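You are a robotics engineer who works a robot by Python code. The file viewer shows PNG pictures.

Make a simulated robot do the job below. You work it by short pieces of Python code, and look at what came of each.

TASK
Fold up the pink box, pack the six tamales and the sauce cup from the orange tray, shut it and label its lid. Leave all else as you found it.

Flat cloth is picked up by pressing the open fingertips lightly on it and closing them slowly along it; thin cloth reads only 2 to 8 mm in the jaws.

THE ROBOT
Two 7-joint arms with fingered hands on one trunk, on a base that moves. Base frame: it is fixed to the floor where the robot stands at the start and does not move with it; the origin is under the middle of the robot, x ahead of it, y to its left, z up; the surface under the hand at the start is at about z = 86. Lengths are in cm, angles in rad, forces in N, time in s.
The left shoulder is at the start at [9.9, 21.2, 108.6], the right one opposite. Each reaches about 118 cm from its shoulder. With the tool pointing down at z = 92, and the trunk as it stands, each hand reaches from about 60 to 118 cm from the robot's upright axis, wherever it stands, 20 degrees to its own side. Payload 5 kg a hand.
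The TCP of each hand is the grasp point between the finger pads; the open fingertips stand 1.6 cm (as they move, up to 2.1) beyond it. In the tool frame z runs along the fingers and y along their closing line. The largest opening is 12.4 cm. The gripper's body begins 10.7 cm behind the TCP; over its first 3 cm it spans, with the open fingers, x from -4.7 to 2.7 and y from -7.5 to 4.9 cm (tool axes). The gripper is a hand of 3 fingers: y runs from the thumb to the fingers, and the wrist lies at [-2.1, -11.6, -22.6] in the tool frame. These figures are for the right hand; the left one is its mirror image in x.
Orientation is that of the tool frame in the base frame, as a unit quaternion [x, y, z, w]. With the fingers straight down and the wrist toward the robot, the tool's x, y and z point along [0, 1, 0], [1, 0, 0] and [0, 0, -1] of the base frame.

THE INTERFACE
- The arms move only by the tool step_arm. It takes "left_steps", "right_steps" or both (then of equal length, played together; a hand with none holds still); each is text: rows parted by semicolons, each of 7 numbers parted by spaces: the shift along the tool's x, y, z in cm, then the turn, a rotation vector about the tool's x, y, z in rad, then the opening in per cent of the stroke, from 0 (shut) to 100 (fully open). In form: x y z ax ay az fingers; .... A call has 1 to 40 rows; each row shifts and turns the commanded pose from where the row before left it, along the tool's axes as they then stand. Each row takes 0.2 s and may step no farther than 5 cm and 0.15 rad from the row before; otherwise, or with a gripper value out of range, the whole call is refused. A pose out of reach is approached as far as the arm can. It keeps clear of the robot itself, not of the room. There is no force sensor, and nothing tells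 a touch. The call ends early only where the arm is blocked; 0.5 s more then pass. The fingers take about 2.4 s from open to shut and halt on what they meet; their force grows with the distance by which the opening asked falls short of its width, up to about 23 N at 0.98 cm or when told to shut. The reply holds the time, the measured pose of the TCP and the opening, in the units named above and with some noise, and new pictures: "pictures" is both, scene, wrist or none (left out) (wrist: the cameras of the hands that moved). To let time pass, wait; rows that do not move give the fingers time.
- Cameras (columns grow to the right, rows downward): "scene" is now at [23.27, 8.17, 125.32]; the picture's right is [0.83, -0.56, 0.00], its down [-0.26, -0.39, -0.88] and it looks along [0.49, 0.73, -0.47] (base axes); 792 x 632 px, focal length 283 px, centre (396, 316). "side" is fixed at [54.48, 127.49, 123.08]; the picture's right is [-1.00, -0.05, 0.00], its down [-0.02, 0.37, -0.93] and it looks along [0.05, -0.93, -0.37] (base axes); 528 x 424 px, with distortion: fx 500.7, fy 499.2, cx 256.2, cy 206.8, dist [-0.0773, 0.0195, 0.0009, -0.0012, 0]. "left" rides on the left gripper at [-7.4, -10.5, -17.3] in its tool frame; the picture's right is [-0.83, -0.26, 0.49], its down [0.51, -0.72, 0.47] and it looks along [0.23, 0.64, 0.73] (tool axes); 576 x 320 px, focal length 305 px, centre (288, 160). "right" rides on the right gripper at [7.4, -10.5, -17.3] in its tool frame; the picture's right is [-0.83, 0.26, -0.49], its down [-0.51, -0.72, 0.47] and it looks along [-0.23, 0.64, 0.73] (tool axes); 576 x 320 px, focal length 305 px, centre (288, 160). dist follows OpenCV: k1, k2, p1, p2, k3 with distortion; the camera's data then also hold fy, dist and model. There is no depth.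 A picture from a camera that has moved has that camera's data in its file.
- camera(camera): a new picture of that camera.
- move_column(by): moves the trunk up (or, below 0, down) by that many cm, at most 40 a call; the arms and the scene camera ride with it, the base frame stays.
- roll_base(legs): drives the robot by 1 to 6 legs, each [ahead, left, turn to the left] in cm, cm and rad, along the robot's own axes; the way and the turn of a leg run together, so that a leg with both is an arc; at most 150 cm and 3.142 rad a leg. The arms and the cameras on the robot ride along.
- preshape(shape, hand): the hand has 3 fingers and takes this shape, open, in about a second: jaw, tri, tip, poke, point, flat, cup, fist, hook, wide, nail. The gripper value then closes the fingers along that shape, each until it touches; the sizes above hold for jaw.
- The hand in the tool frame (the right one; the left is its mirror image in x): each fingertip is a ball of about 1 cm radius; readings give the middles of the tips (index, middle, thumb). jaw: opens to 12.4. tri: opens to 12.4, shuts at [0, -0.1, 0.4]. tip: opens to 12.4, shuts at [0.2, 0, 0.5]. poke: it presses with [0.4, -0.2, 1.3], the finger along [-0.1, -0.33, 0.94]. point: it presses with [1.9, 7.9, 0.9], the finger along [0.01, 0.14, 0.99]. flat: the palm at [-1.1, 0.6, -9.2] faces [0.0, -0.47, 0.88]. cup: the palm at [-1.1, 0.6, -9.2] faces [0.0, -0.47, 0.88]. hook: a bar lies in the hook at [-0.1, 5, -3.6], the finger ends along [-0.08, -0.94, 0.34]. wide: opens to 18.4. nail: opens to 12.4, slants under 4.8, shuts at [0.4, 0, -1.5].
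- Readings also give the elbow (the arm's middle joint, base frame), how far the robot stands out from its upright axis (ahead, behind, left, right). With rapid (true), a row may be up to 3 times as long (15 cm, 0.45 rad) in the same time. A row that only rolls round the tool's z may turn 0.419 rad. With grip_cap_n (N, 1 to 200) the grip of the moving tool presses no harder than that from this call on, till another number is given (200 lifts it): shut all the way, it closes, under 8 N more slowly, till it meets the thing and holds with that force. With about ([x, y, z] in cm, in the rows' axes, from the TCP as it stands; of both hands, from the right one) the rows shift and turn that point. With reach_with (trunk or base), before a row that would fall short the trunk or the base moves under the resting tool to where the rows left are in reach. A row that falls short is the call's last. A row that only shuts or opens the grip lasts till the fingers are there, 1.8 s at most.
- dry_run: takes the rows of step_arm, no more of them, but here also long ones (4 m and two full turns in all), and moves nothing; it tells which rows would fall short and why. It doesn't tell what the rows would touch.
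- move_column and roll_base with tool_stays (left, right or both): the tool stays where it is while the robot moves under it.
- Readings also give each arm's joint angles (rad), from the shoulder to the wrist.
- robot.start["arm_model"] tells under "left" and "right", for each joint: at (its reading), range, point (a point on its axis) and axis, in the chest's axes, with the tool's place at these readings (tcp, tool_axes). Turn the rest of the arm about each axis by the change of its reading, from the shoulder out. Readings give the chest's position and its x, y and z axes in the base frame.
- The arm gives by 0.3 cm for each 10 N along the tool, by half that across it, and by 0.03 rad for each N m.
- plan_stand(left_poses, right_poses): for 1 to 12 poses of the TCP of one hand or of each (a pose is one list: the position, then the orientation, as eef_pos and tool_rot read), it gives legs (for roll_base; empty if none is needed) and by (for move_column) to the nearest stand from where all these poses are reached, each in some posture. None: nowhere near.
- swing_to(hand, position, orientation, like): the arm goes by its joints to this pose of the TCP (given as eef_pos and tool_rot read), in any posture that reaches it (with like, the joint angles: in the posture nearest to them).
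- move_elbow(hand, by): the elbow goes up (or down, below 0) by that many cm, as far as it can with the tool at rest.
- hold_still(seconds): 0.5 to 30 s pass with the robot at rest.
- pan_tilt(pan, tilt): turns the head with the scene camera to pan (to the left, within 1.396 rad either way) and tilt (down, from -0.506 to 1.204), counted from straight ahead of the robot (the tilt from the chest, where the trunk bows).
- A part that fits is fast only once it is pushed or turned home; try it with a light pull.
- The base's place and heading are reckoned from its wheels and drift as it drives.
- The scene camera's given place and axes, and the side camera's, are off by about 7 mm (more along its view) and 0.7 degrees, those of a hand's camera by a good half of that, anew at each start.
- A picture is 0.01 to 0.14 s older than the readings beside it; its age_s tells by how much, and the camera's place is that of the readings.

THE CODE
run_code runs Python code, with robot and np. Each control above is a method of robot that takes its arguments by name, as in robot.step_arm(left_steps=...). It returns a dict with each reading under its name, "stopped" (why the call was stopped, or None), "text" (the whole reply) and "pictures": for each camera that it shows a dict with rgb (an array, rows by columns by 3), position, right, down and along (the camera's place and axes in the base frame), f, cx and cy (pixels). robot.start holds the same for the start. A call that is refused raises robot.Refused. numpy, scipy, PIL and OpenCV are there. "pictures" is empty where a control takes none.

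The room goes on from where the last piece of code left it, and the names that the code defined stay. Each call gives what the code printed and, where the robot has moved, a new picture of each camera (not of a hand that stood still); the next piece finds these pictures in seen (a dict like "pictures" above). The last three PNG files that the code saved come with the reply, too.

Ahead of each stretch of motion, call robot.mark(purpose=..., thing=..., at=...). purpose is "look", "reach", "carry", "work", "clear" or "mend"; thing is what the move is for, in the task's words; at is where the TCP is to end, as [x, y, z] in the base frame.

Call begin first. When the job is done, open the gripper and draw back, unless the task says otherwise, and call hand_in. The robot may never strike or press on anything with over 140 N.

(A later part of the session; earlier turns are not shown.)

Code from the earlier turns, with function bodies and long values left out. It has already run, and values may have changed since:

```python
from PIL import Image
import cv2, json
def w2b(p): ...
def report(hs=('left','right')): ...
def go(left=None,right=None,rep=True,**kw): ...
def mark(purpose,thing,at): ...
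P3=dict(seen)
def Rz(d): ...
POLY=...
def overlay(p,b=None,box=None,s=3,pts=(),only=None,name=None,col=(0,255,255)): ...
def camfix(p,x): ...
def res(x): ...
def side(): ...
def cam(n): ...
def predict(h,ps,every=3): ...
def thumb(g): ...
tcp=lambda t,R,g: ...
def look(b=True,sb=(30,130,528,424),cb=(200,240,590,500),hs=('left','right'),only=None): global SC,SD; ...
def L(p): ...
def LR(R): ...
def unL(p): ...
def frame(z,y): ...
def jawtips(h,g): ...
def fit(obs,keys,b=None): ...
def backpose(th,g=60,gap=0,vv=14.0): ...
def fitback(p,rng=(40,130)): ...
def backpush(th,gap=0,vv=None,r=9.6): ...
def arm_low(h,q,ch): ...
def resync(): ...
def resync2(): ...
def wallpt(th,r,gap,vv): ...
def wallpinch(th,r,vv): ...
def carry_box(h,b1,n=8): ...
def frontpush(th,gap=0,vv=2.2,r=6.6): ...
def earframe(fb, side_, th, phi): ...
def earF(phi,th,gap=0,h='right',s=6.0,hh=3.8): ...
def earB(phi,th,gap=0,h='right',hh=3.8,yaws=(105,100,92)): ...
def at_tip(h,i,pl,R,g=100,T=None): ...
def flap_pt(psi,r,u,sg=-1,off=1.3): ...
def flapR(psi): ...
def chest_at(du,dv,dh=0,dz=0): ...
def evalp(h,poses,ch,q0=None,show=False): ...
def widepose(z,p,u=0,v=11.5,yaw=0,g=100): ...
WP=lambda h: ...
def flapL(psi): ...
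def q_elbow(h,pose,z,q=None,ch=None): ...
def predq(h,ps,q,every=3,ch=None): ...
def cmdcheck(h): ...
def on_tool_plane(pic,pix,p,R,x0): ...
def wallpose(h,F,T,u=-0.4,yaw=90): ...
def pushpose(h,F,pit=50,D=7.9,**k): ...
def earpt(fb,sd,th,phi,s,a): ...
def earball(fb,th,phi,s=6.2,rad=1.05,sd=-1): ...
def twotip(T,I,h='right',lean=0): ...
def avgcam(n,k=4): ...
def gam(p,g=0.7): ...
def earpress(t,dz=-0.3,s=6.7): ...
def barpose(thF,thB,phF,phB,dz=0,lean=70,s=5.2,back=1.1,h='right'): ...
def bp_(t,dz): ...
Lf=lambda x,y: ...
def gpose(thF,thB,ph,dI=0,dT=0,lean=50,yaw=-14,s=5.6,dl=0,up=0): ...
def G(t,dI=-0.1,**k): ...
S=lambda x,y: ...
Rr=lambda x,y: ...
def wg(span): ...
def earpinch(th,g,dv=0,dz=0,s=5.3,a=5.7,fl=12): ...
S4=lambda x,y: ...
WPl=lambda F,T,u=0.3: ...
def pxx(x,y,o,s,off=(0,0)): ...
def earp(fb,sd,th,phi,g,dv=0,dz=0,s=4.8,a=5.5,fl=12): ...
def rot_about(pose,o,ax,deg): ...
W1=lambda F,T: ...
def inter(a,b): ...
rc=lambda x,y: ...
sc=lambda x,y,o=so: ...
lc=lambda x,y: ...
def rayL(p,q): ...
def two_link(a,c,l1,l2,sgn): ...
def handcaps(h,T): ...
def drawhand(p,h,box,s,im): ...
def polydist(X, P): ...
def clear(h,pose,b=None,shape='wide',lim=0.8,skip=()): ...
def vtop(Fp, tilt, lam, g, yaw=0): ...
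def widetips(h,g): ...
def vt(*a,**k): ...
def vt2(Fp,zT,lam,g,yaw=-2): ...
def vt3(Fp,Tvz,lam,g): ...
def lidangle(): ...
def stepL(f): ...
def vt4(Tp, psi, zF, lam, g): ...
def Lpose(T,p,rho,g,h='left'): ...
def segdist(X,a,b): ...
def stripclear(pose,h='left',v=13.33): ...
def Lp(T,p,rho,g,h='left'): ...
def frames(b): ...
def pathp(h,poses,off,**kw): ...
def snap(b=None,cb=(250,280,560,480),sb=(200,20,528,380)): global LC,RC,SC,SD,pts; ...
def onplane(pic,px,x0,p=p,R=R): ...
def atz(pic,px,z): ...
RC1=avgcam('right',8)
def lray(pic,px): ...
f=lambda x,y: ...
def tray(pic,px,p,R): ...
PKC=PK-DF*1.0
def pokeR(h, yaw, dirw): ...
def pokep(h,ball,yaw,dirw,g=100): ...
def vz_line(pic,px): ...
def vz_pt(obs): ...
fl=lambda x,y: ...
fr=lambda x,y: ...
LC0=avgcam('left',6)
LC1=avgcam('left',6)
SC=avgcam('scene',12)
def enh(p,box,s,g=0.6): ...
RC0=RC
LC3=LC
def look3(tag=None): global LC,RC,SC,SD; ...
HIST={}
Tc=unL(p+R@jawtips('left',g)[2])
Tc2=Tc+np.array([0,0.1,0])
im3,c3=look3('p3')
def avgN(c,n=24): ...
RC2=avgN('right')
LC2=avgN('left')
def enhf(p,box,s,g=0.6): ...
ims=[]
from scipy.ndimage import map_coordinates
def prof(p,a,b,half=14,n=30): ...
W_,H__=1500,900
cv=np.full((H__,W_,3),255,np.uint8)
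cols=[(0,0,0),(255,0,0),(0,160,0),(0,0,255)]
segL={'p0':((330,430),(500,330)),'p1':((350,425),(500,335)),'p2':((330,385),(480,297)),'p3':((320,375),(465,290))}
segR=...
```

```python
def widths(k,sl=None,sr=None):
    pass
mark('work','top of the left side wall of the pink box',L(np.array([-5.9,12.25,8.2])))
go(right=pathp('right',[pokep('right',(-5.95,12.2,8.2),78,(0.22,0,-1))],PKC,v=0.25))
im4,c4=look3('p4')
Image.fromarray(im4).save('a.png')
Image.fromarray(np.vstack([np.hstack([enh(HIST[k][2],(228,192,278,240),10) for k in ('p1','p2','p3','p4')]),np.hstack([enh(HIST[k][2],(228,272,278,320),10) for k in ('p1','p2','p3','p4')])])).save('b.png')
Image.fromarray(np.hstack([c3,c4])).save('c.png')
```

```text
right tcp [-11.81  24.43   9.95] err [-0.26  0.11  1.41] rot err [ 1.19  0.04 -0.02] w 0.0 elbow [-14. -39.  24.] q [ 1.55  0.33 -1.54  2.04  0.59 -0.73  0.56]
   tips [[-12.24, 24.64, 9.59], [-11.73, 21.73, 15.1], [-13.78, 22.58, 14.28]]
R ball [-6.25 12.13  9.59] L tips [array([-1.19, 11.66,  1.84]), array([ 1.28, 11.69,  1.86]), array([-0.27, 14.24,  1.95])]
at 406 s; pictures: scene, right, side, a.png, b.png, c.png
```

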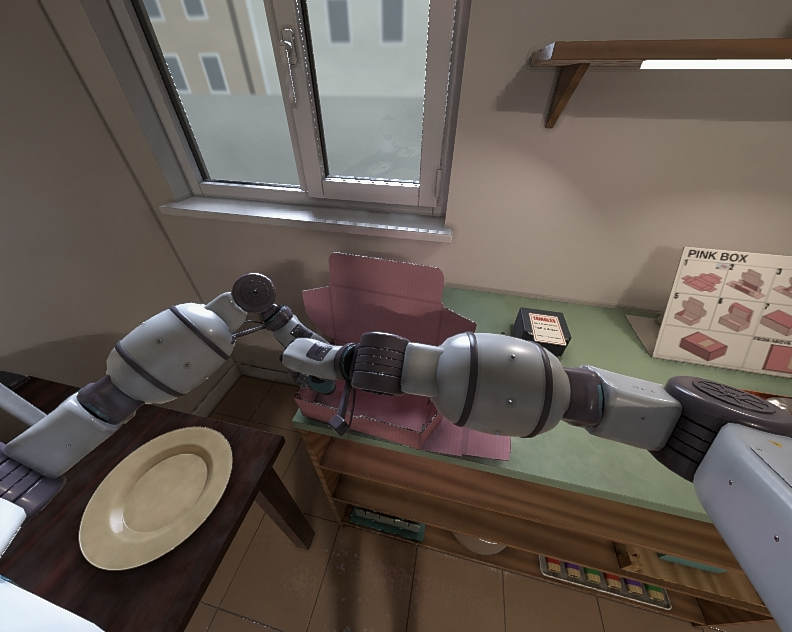

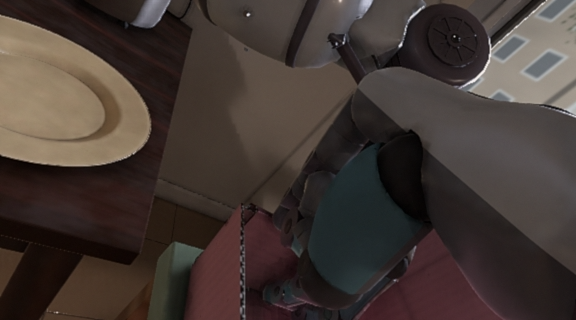

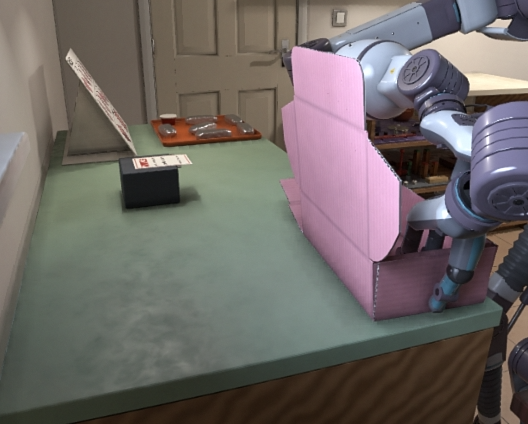

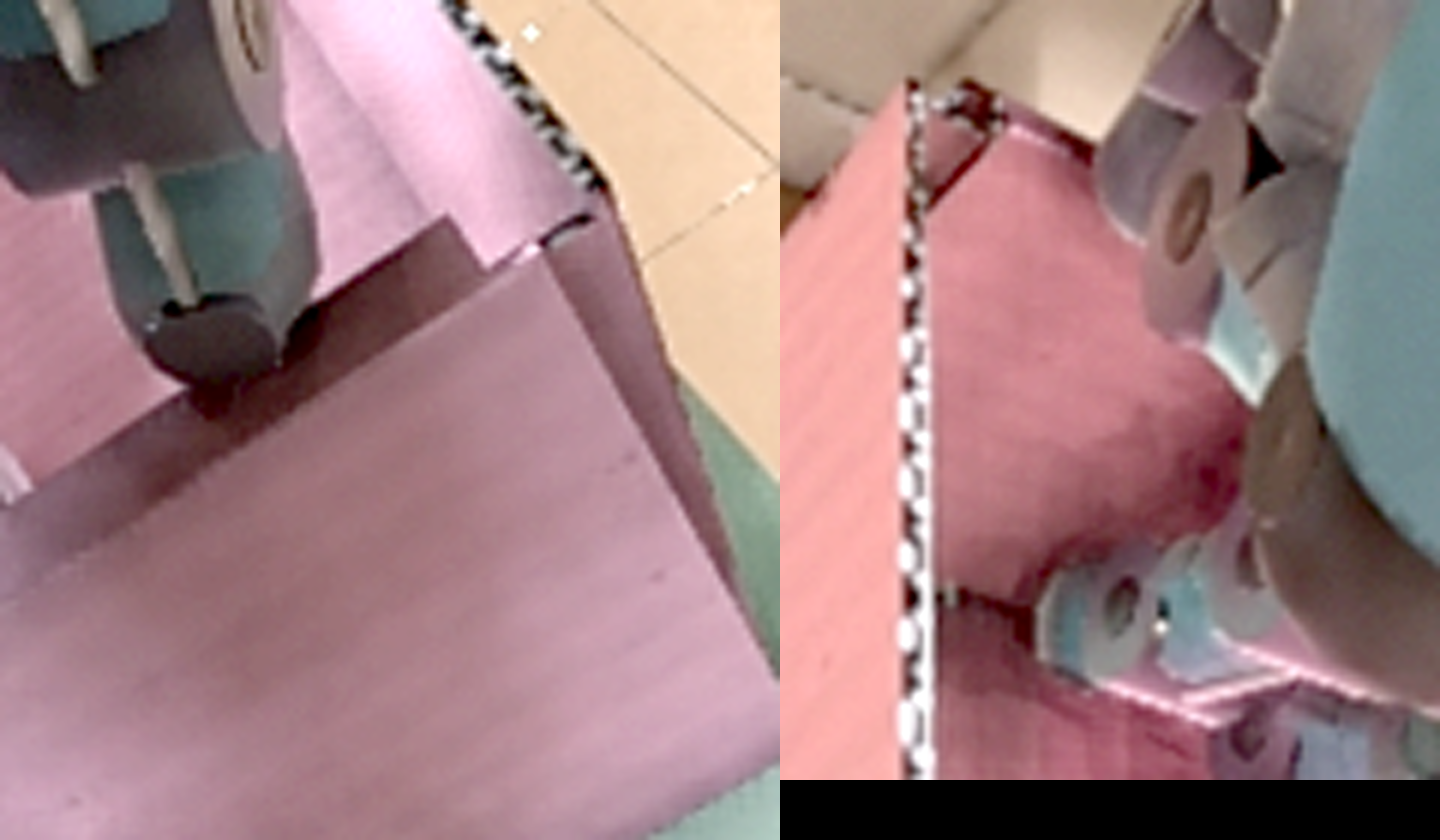

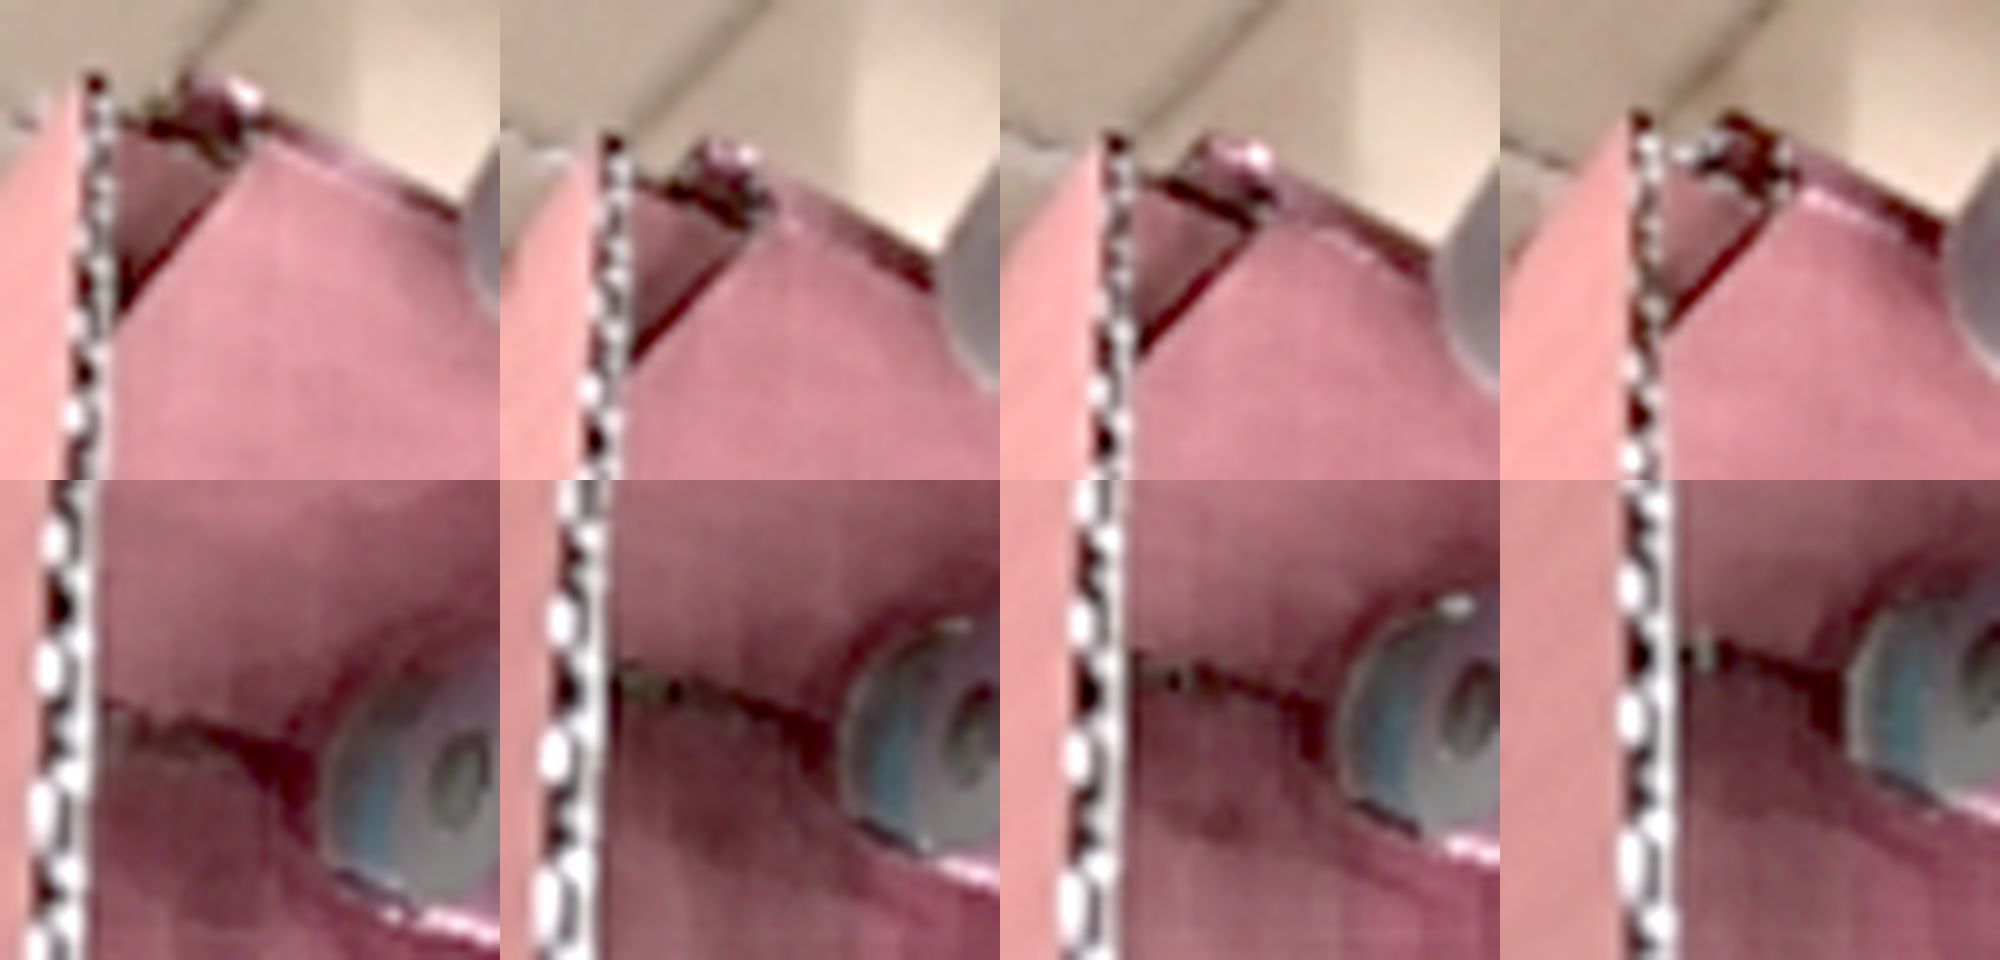

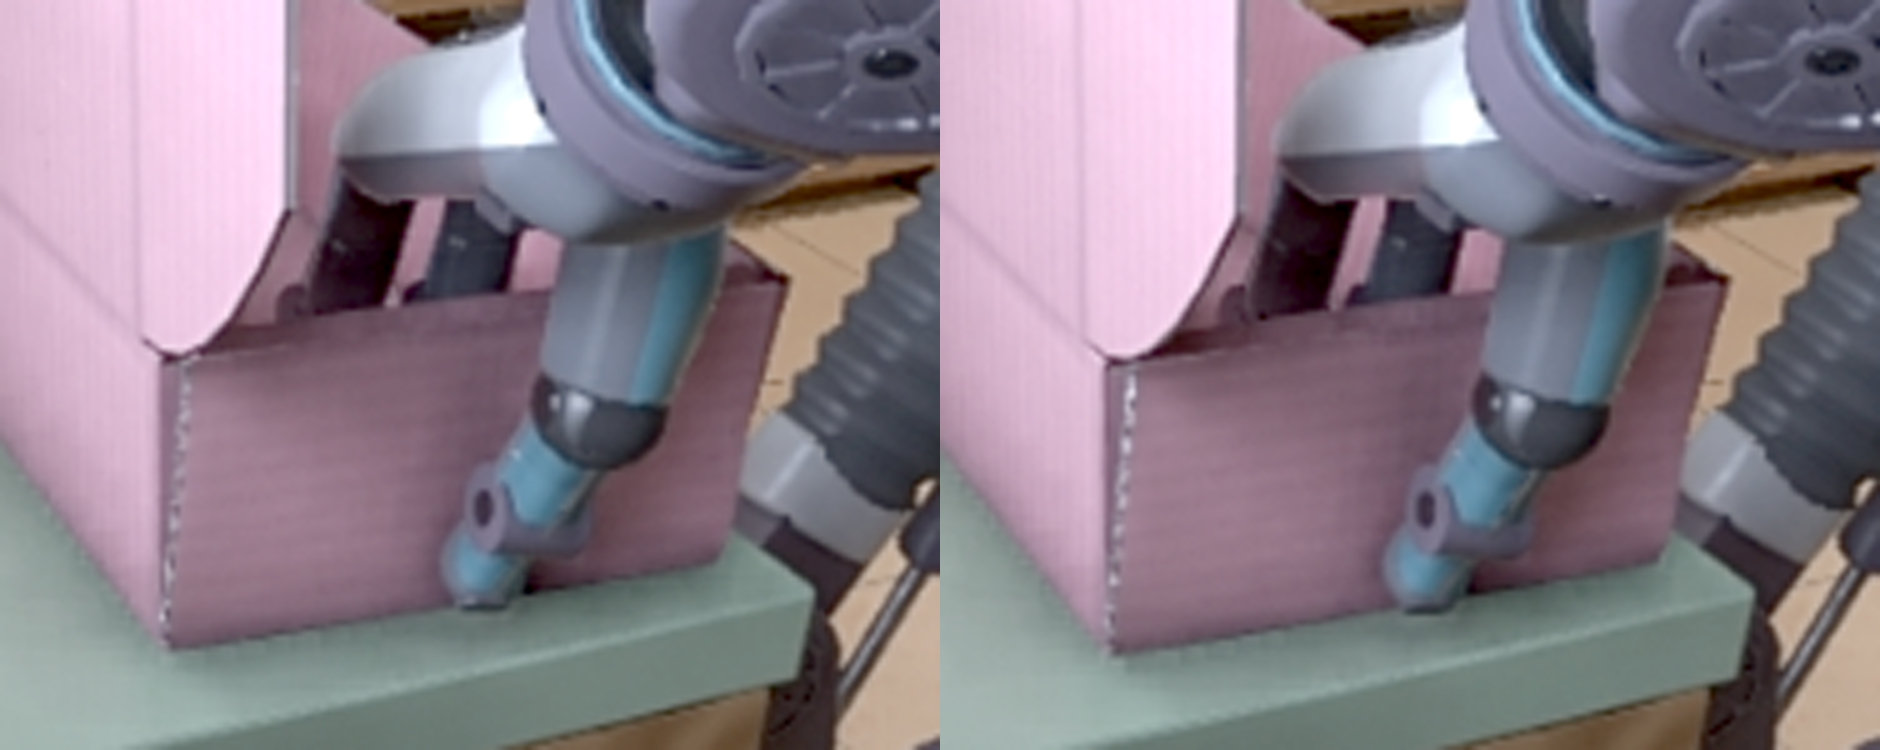

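```python
mark('work','inner wall of the pink box, left side',Lp(Tc,3,0,16)[0])
go(left=[Lp(Tc2,3,0,g_) for g_ in (7,10,13,16,16)],rep=False)
go(right=pathp('right',[pokep('right',(-6.15,12.2,9.3),78,(0.22,0,-1))],PKC,v=0.3));report(('left',))
im5,c5=look3('p5')
Image.fromarray(im5).save('a.png')
Image.fromarray(np.vstack([np.hstack([enh(HIST[k][2],(228,192,278,240),10) for k in ('p1','p3','p4','p5')]),np.hstack([enh(HIST[k][2],(228,272,278,320),10) for k in ('p1','p3','p4','p5')])])).save('b.png')
Image.fromarray(np.hstack([c4,c5])).save('c.png')
```

```text
right tcp [-11.81  24.4   10.09] err [-0.06  0.07  0.45] rot err [ 0.44  0.03 -0.11] w 0.0 elbow [-14. -39.  24.] q [ 1.55  0.32 -1.54  2.04  0.6  -0.75  0.56]
   tips [[-12.46, 23.94, 9.66], [-11.73, 21.77, 15.27], [-13.79, 22.61, 14.44]]
left tcp [-6.02 24.56  2.34] err [ 0.25 -0.07  0.08] rot err [ 0.1  -0.07 -0.19] w 2.13 elbow [-44.  53.  16.] q [ 0.73  0.92 -0.32  1.86  1.64 -1.52 -1.12]
   tips [[-7.01, 22.8, 2.09], [-4.51, 22.61, 2.1], [-5.9, 26.42, 2.07]]
R ball [-6.44 11.42  9.66] L tips [array([-0.93, 10.57,  2.09]), array([ 1.57, 10.51,  2.1 ]), array([-0.01, 14.24,  2.07])]
at 409 s; pictures: scene, left, side, a.png, b.png, c.png
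```

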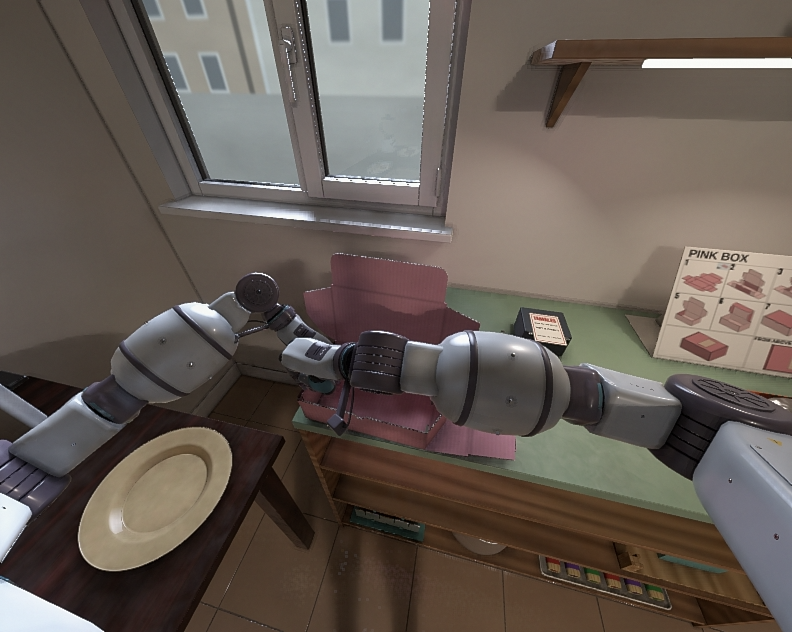

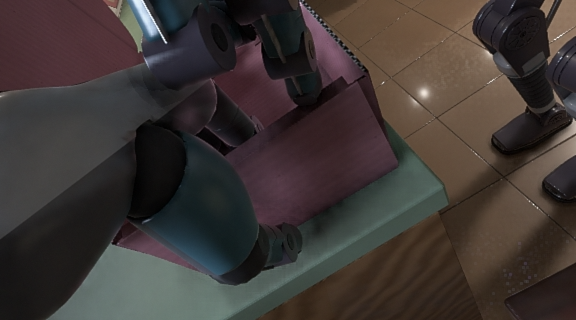

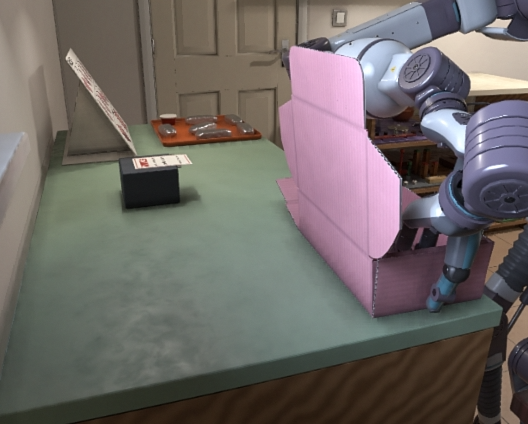

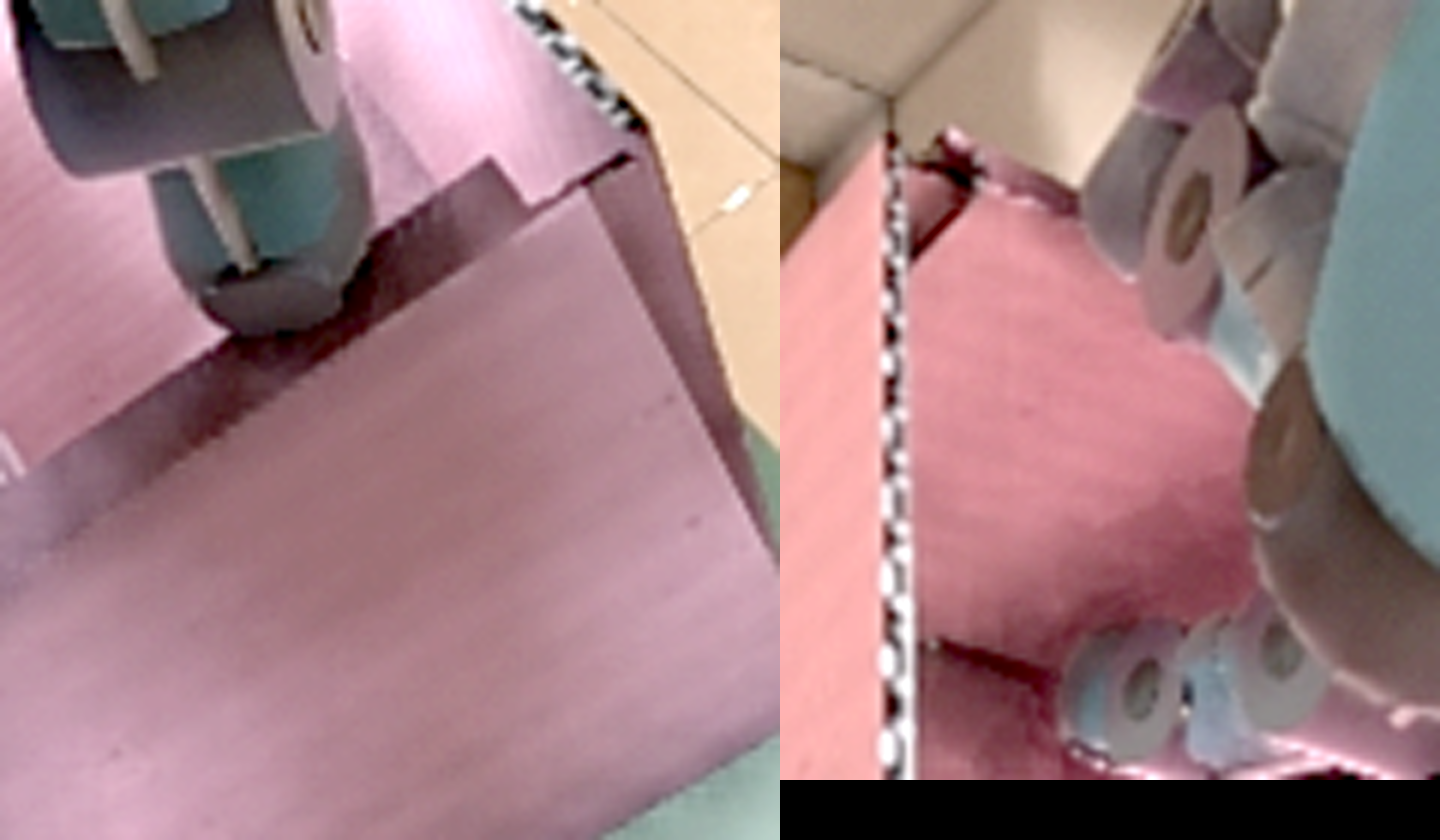

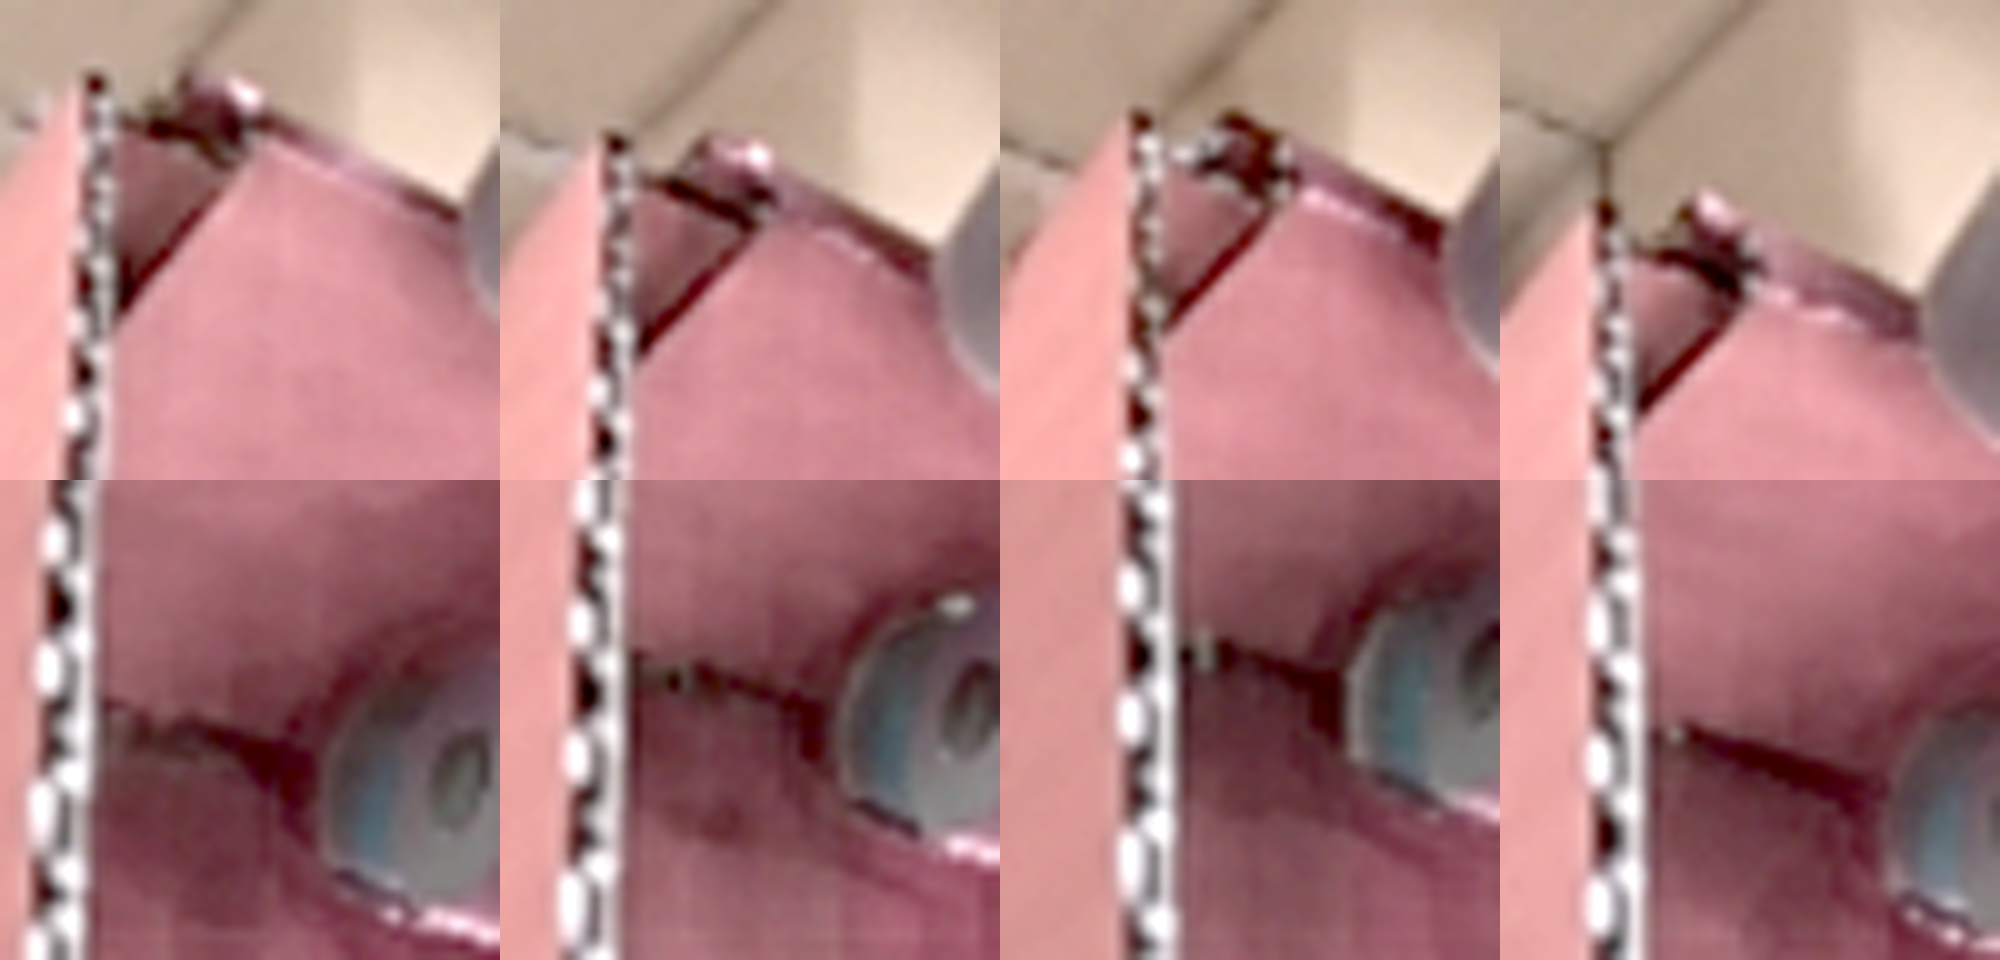

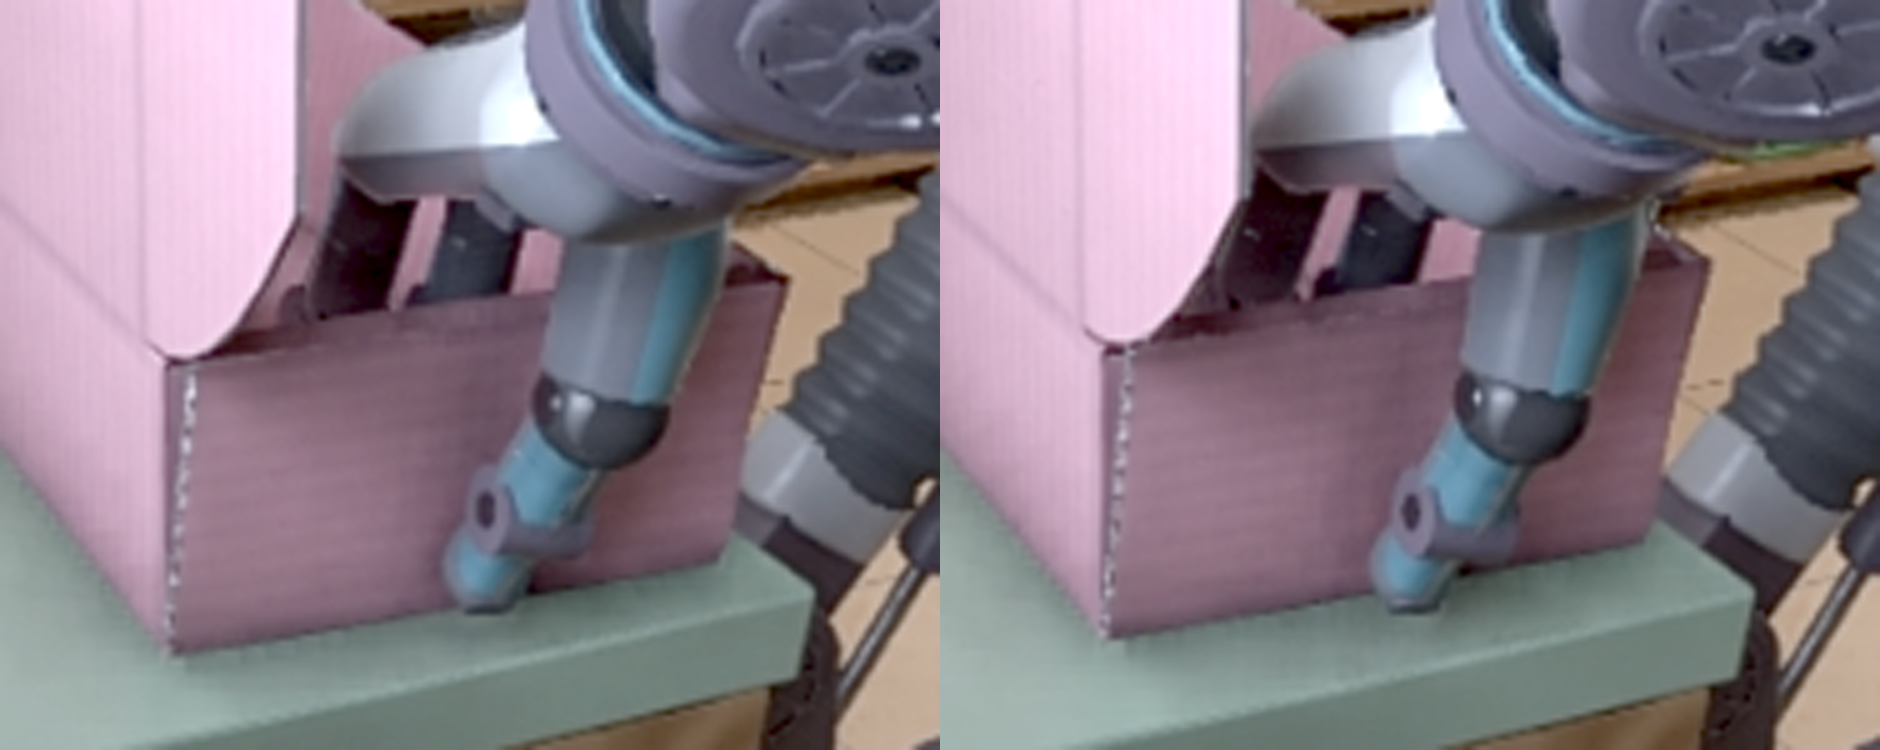

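```python
mark('clear','top of the left side wall of the pink box',L(np.array([-6.3,11.7,11.0])))
go(right=pathp('right',[pokep('right',(-6.3,11.9,9.9),78,(0.22,0,-1)),pokep('right',(-6.3,11.7,11.0),78,(0.22,0,-1))],PKC,v=0.4));report(('left',))
im6,c6=look3('p6')
Image.fromarray(im6).save('a.png')
Image.fromarray(np.vstack([np.hstack([enh(HIST[k][2],(215,200,275,248),10) for k in ('p4','p5','p6')]),np.hstack([enh(HIST[k][2],(215,272,275,320),10) for k in ('p4','p5','p6')])])).save('b.png')
Image.fromarray(np.hstack([c5,c6])).save('c.png')
```

```text
right tcp [-11.87  23.79  11.4 ] err [ 0.06 -0.06  0.06] rot err [ 0.    0.14 -0.02] w 0.0 elbow [-14. -39.  25.] q [ 1.59  0.33 -1.54  2.06  0.62 -0.77  0.57]
   tips [[-12.2, 24.16, 11.03], [-11.77, 21.19, 16.6], [-13.84, 21.93, 15.72]]
left tcp [-5.98 24.67  2.24] err [ 0.29  0.03 -0.02] rot err [ 0.    0.07 -0.19] w 2.07 elbow [-44.  53.  16.] q [ 0.73  0.92 -0.33  1.86  1.64 -1.52 -1.12]
   tips [[-6.97, 22.9, 2.0], [-4.52, 22.62, 1.96], [-5.87, 26.45, 1.88]]
R ball [-6.19 11.66 11.03] L tips [array([-0.9 , 10.67,  2.  ]), array([ 1.56, 10.51,  1.96]), array([ 0.01, 14.27,  1.88])]
at 411 s; pictures: scene, right, side, a.png, b.png, c.png
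```

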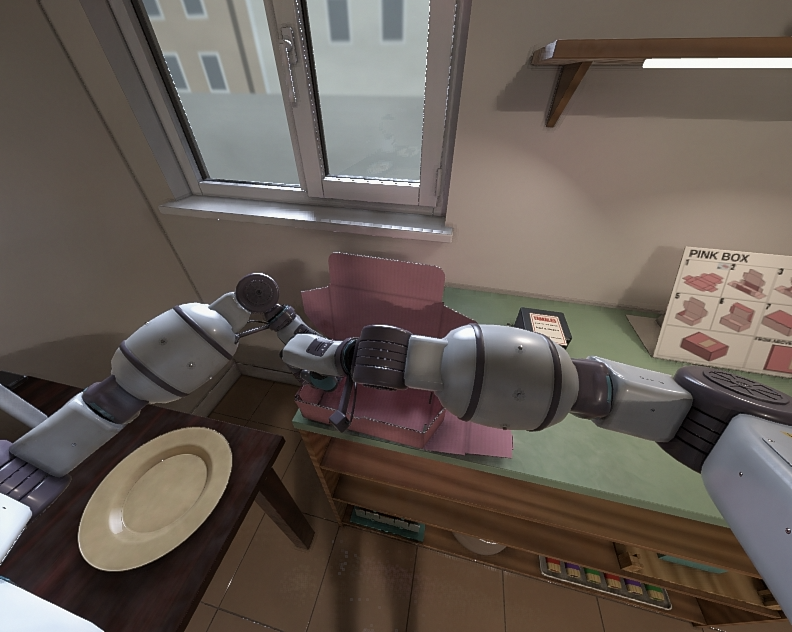

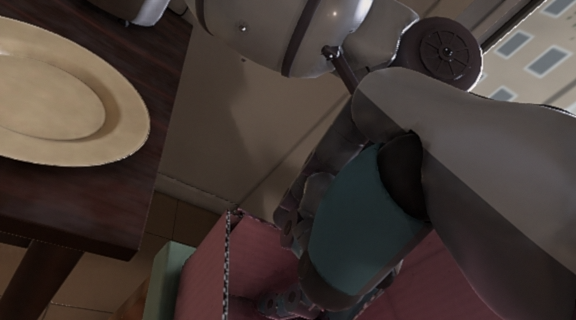

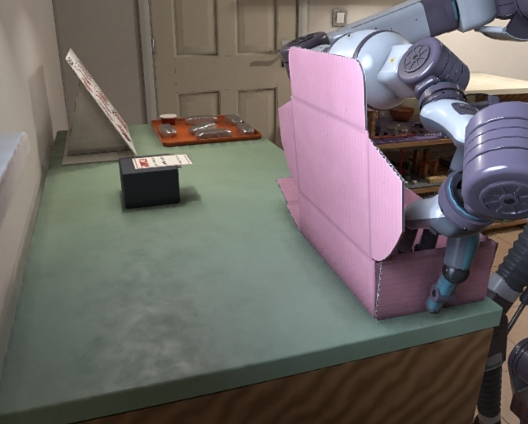

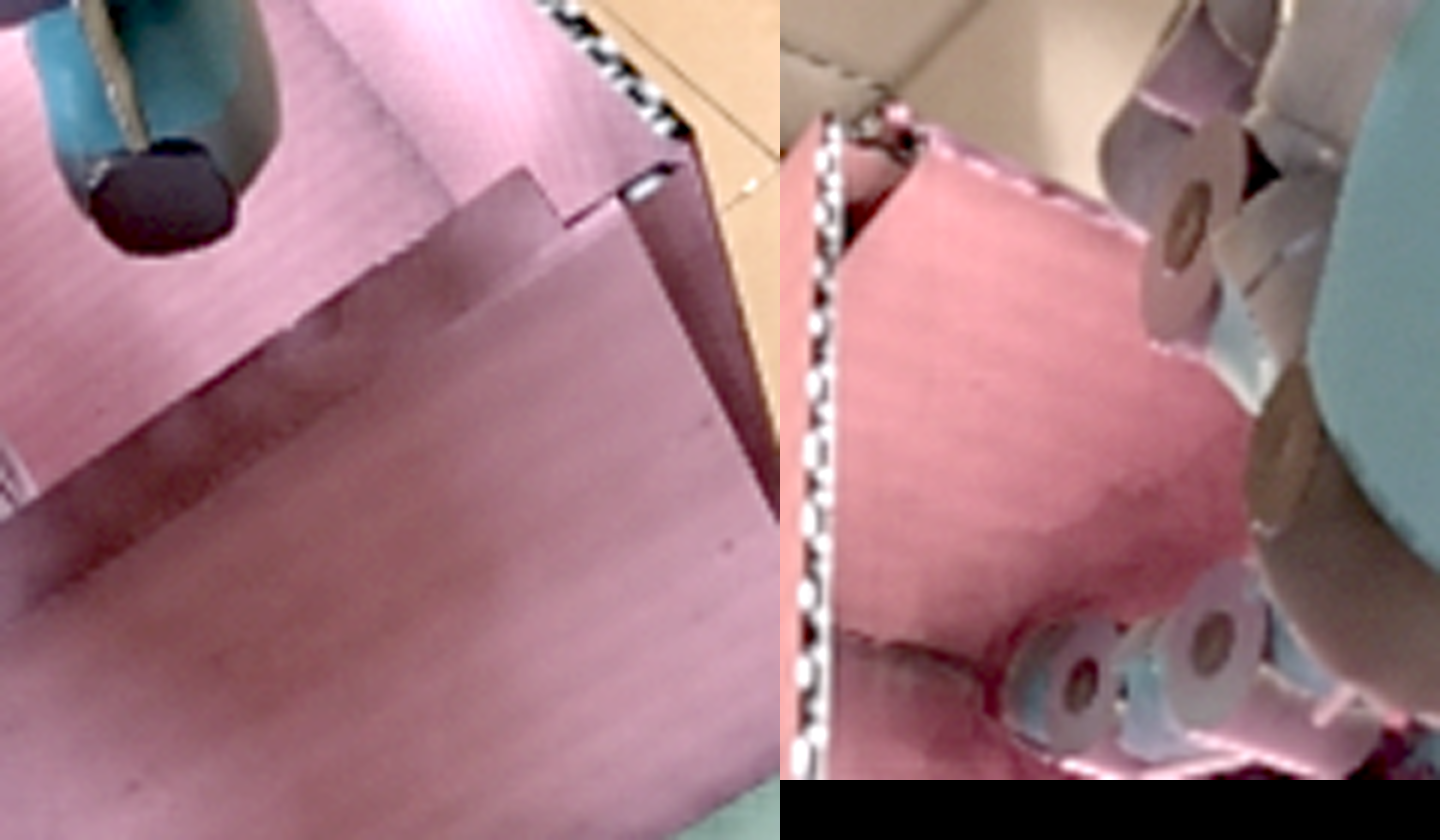

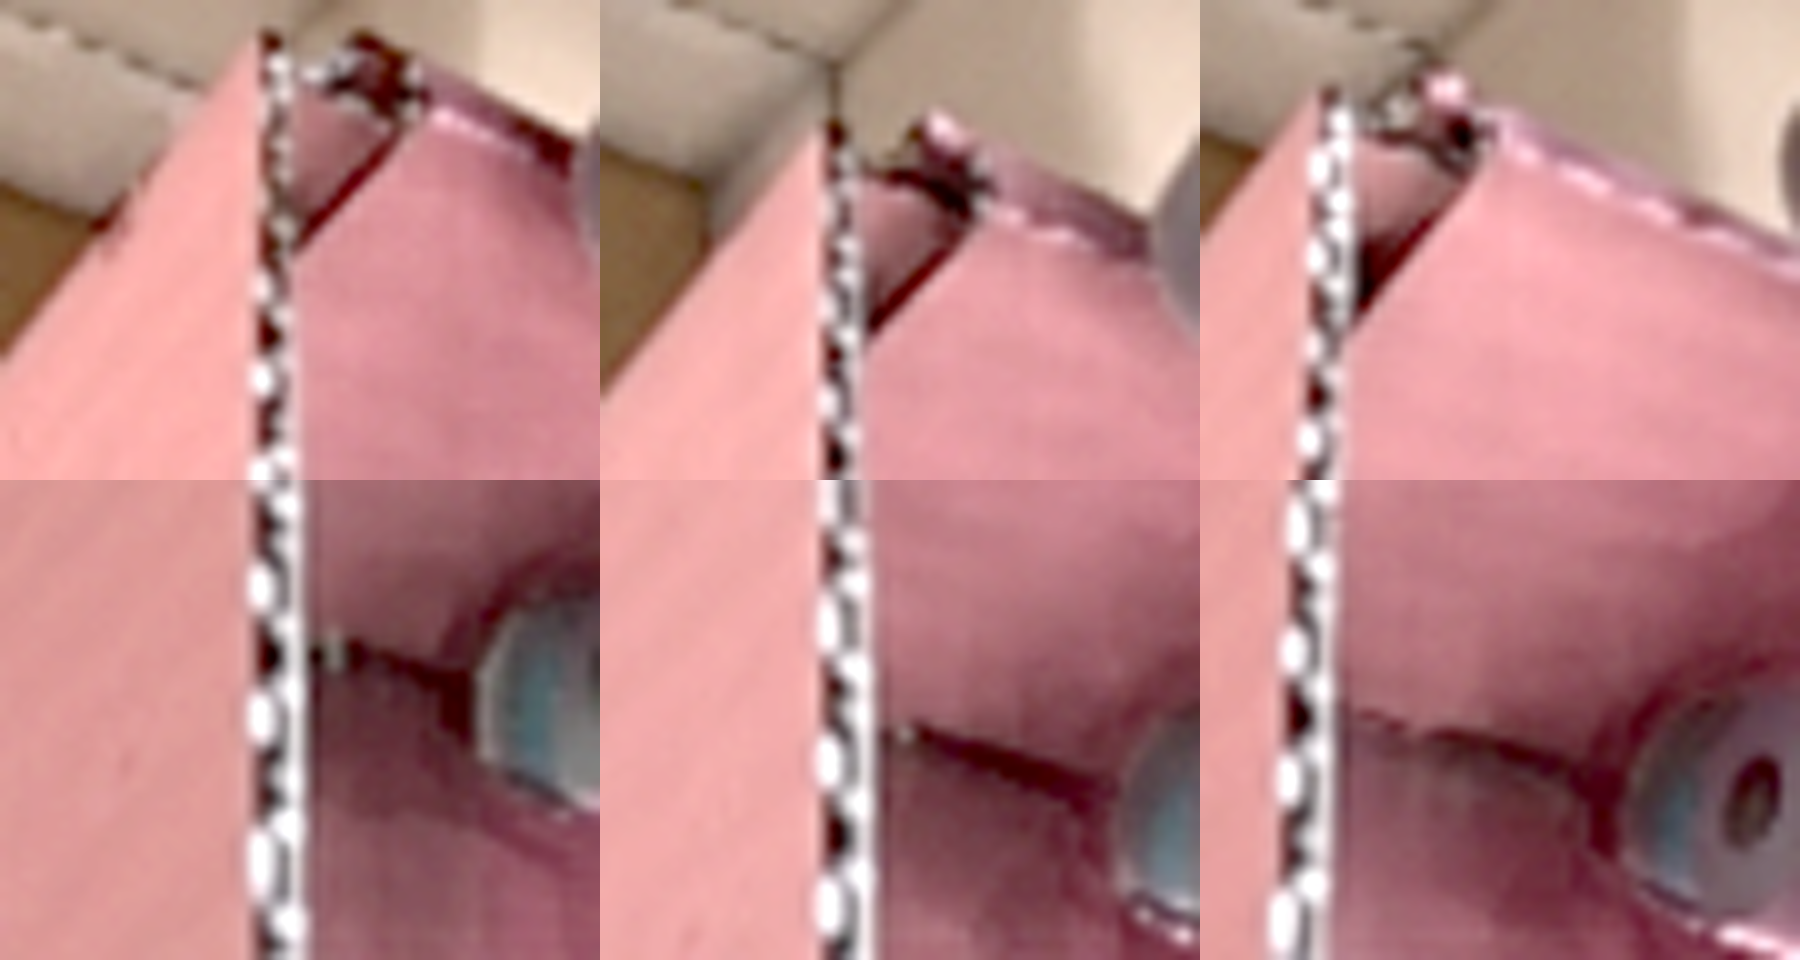

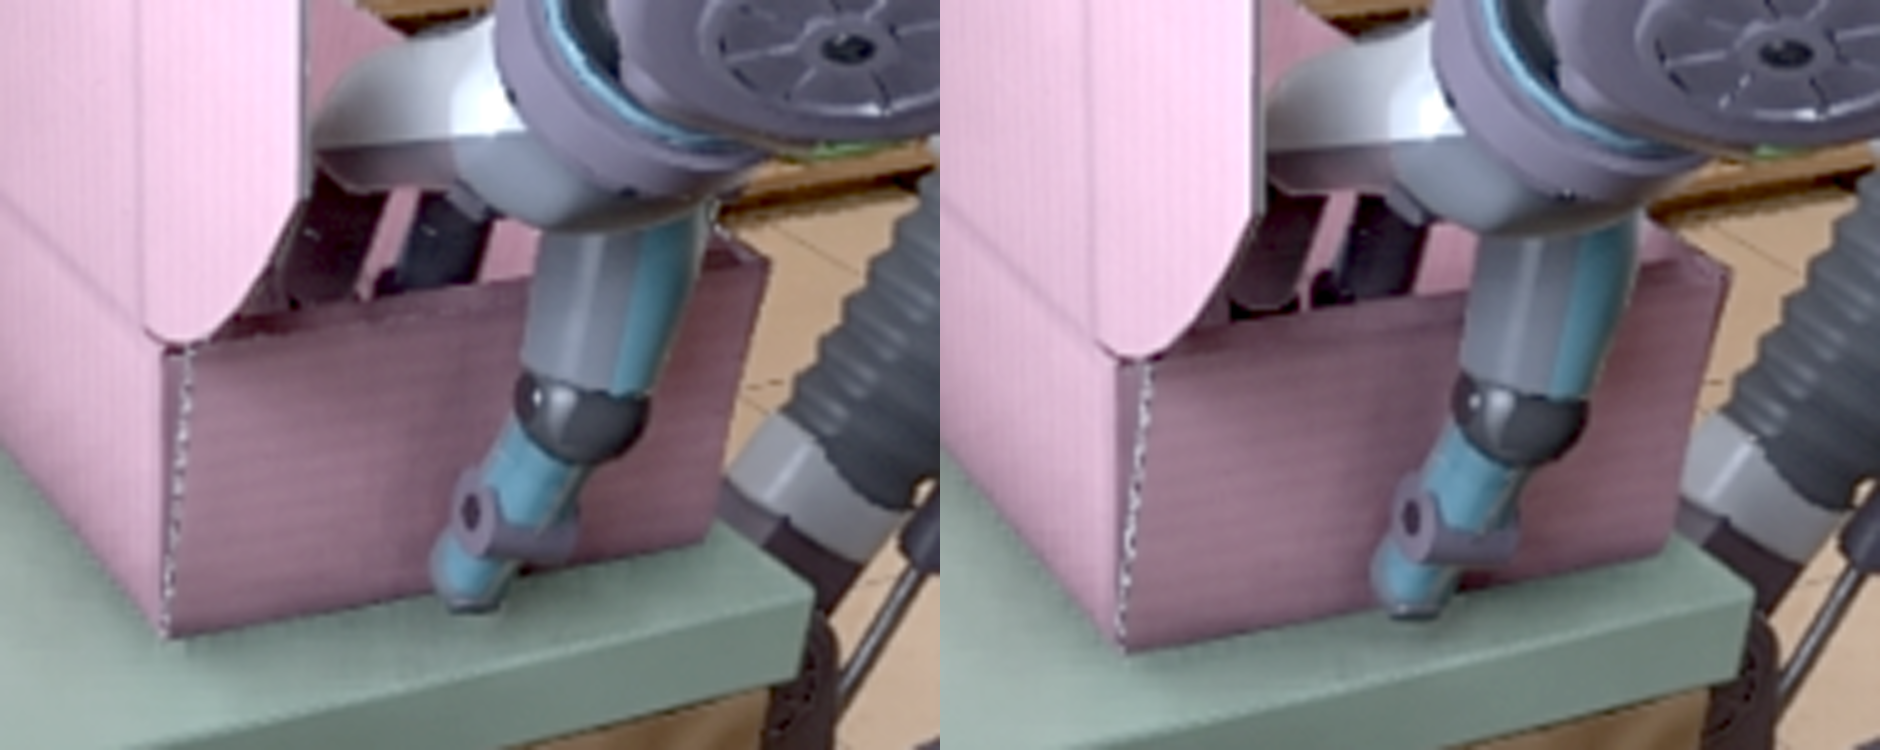

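```python
G=globals()
def isp(x): return isinstance(x,dict) and 'rgb' in x and 'position' in x
for k,v in list(G.items()):
    if isp(v): print(k,v['rgb'].shape[:2],w2b(v['position']).round(1))
    elif isinstance(v,(list,tuple)) and len(v) and any(isp(x) for x in v): print(k,'list',[(x['rgb'].shape[:2],w2b(x['position']).round(1).tolist()) for x in v if isp(x)])
    elif isinstance(v,dict) and any(isp(x) for x in v.values()): print(k,'dict',[(kk,w2b(x['position']).round(1).tolist()) for kk,x in v.items() if isp(x)])
```

```text
seen dict [('scene', [-42.5, -3.3, 58.9]), ('right', [-24.4, 10.5, 22.6]), ('left', [-12.6, 36.4, 18.9]), ('side', [30.7, 73.6, 37.1])]
v (424, 528) [30.7 73.6 37.1]
D (424, 528) [30.7 73.6 37.1]
S1 (632, 792) [-36.9 -40.7  43.2]
Sa (632, 792) [-42.7 -38.7  64.5]
S2 (632, 792) [-46.2 -26.1  57.7]
P1 dict [('scene', [-46.2, -26.1, 57.7]), ('right', [-3.2, -37.7, 48.7]), ('left', [-19.1, 10.8, 53.2]), ('side', [30.7, 73.6, 37.1])]
S3 (632, 792) [-45.8  -3.3  58.6]
P2 dict [('left', [-38.7, 46.4, 53.3]), ('right', [-8.0, 5.9, 48.9])]
P3 dict [('scene', [-45.8, -3.3, 58.6]), ('right', [-18.4, -10.0, 14.5]), ('left', [-9.1, 71.9, 26.7]), ('side', [30.7, 73.6, 37.1])]
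D0 (424, 528) [30.7 73.6 37.1]
SD (424, 528) [30.6 72.4 36.7]
SC (632, 792) [-42.5  -3.3  58.9]
sd1 (424, 528) [30.6 72.4 36.7]
RC (320, 576) [-24.4  10.5  22.6]
LC (320, 576) [-12.6  36.4  18.9]
LC1 (320, 576) [-12.9  36.8  19. ]
G dict [('D', [30.7, 73.6, 37.1]), ('S1', [-36.9, -40.7, 43.2]), ('Sa', [-42.7, -38.7, 64.5]), ('S2', [-46.2, -26.1, 57.7]), ('S3', [-45.8, -3.3, 58.6]), ('D0', [30.7, 73.6, 37.1]), ('SD', [30.6, 72.4, 36.7]), ('SC', [-42.5, -3.3, 58.9]), ('sd1', [30.6, 72.4, 36.7]), ('RC', [-24.4, 10.5, 22.6]), ('LC', [-12.6, 36.4, 18.9]), ('LC1', [-12.9, 36.8, 19.0]), ('SD2', [30.6, 72.4, 36.7]), ('p_', [-7.6, -14.8, 19.2]), ('RC0', [-24.0, 11.3, 21.2]), ('LC0', [-12.9, 36.9, 19.0]), ('SD0', [30.6, 72.4, 36.7]), ('SC0', [-42.7, -3.4, 59.0]), ('RC1', [-15.0, -12.0, 18.8]), ('SD1', [30.6, 72.4, 36.7]), ('SC1', [-42.7, -3.4, 59.0]), ('LC2', [-12.9, 36.9, 18.9]), ('LC3', [-12.9, 36.4, 19.2]), ('RC2', [-24.2, 11.2, 21.1]), ('P_', [-24.2, 11.2, 21.1])]
SD2 (424, 528) [30.6 72.4 36.7]
p_ (320, 576) [ -7.6 -14.8  19.2]
RC0 (320, 576) [-24.   11.3  21.2]
LC0 (320, 576) [-12.9  36.9  19. ]
SD0 (424, 528) [30.6 72.4 36.7]
SC0 (632, 792) [-42.7  -3.4  59. ]
RC1 (320, 576) [-15.  -12.   18.8]
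SD1 (424, 528) [30.6 72.4 36.7]
SC1 (632, 792) [-42.7  -3.4  59. ]
LC2 (320, 576) [-12.9  36.9  18.9]
LC3 (320, 576) [-12.9  36.4  19.2]
RC2 (320, 576) [-24.2  11.2  21.1]
P_ (320, 576) [-24.2  11.2  21.1]
at 411 s; pictures: none, as the robot has not moved
```

```python
Image.fromarray(np.vstack([np.hstack([enh(p,(280,55,380,155),6) for p in (LC0,LC1,LC3)]),np.hstack([enh(HIST[k][3],(280,55,380,155),6) for k in ('p1','p4','p5')])])).save('a.png')
Image.fromarray(np.hstack([enh(p,(220,190,300,320),8) for p in (RC0,HIST['p4'][2],HIST['p5'][2])])).save('b.png')
Image.fromarray(np.vstack([cv2.resize(gam(X,0.7)['rgb'],None,fx=2.5,fy=2.5,interpolation=cv2.INTER_CUBIC) for X in (P3['right'],RC1)])).save('c.png')
```

```text
at 411 s; pictures: a.png, b.png, c.png
```

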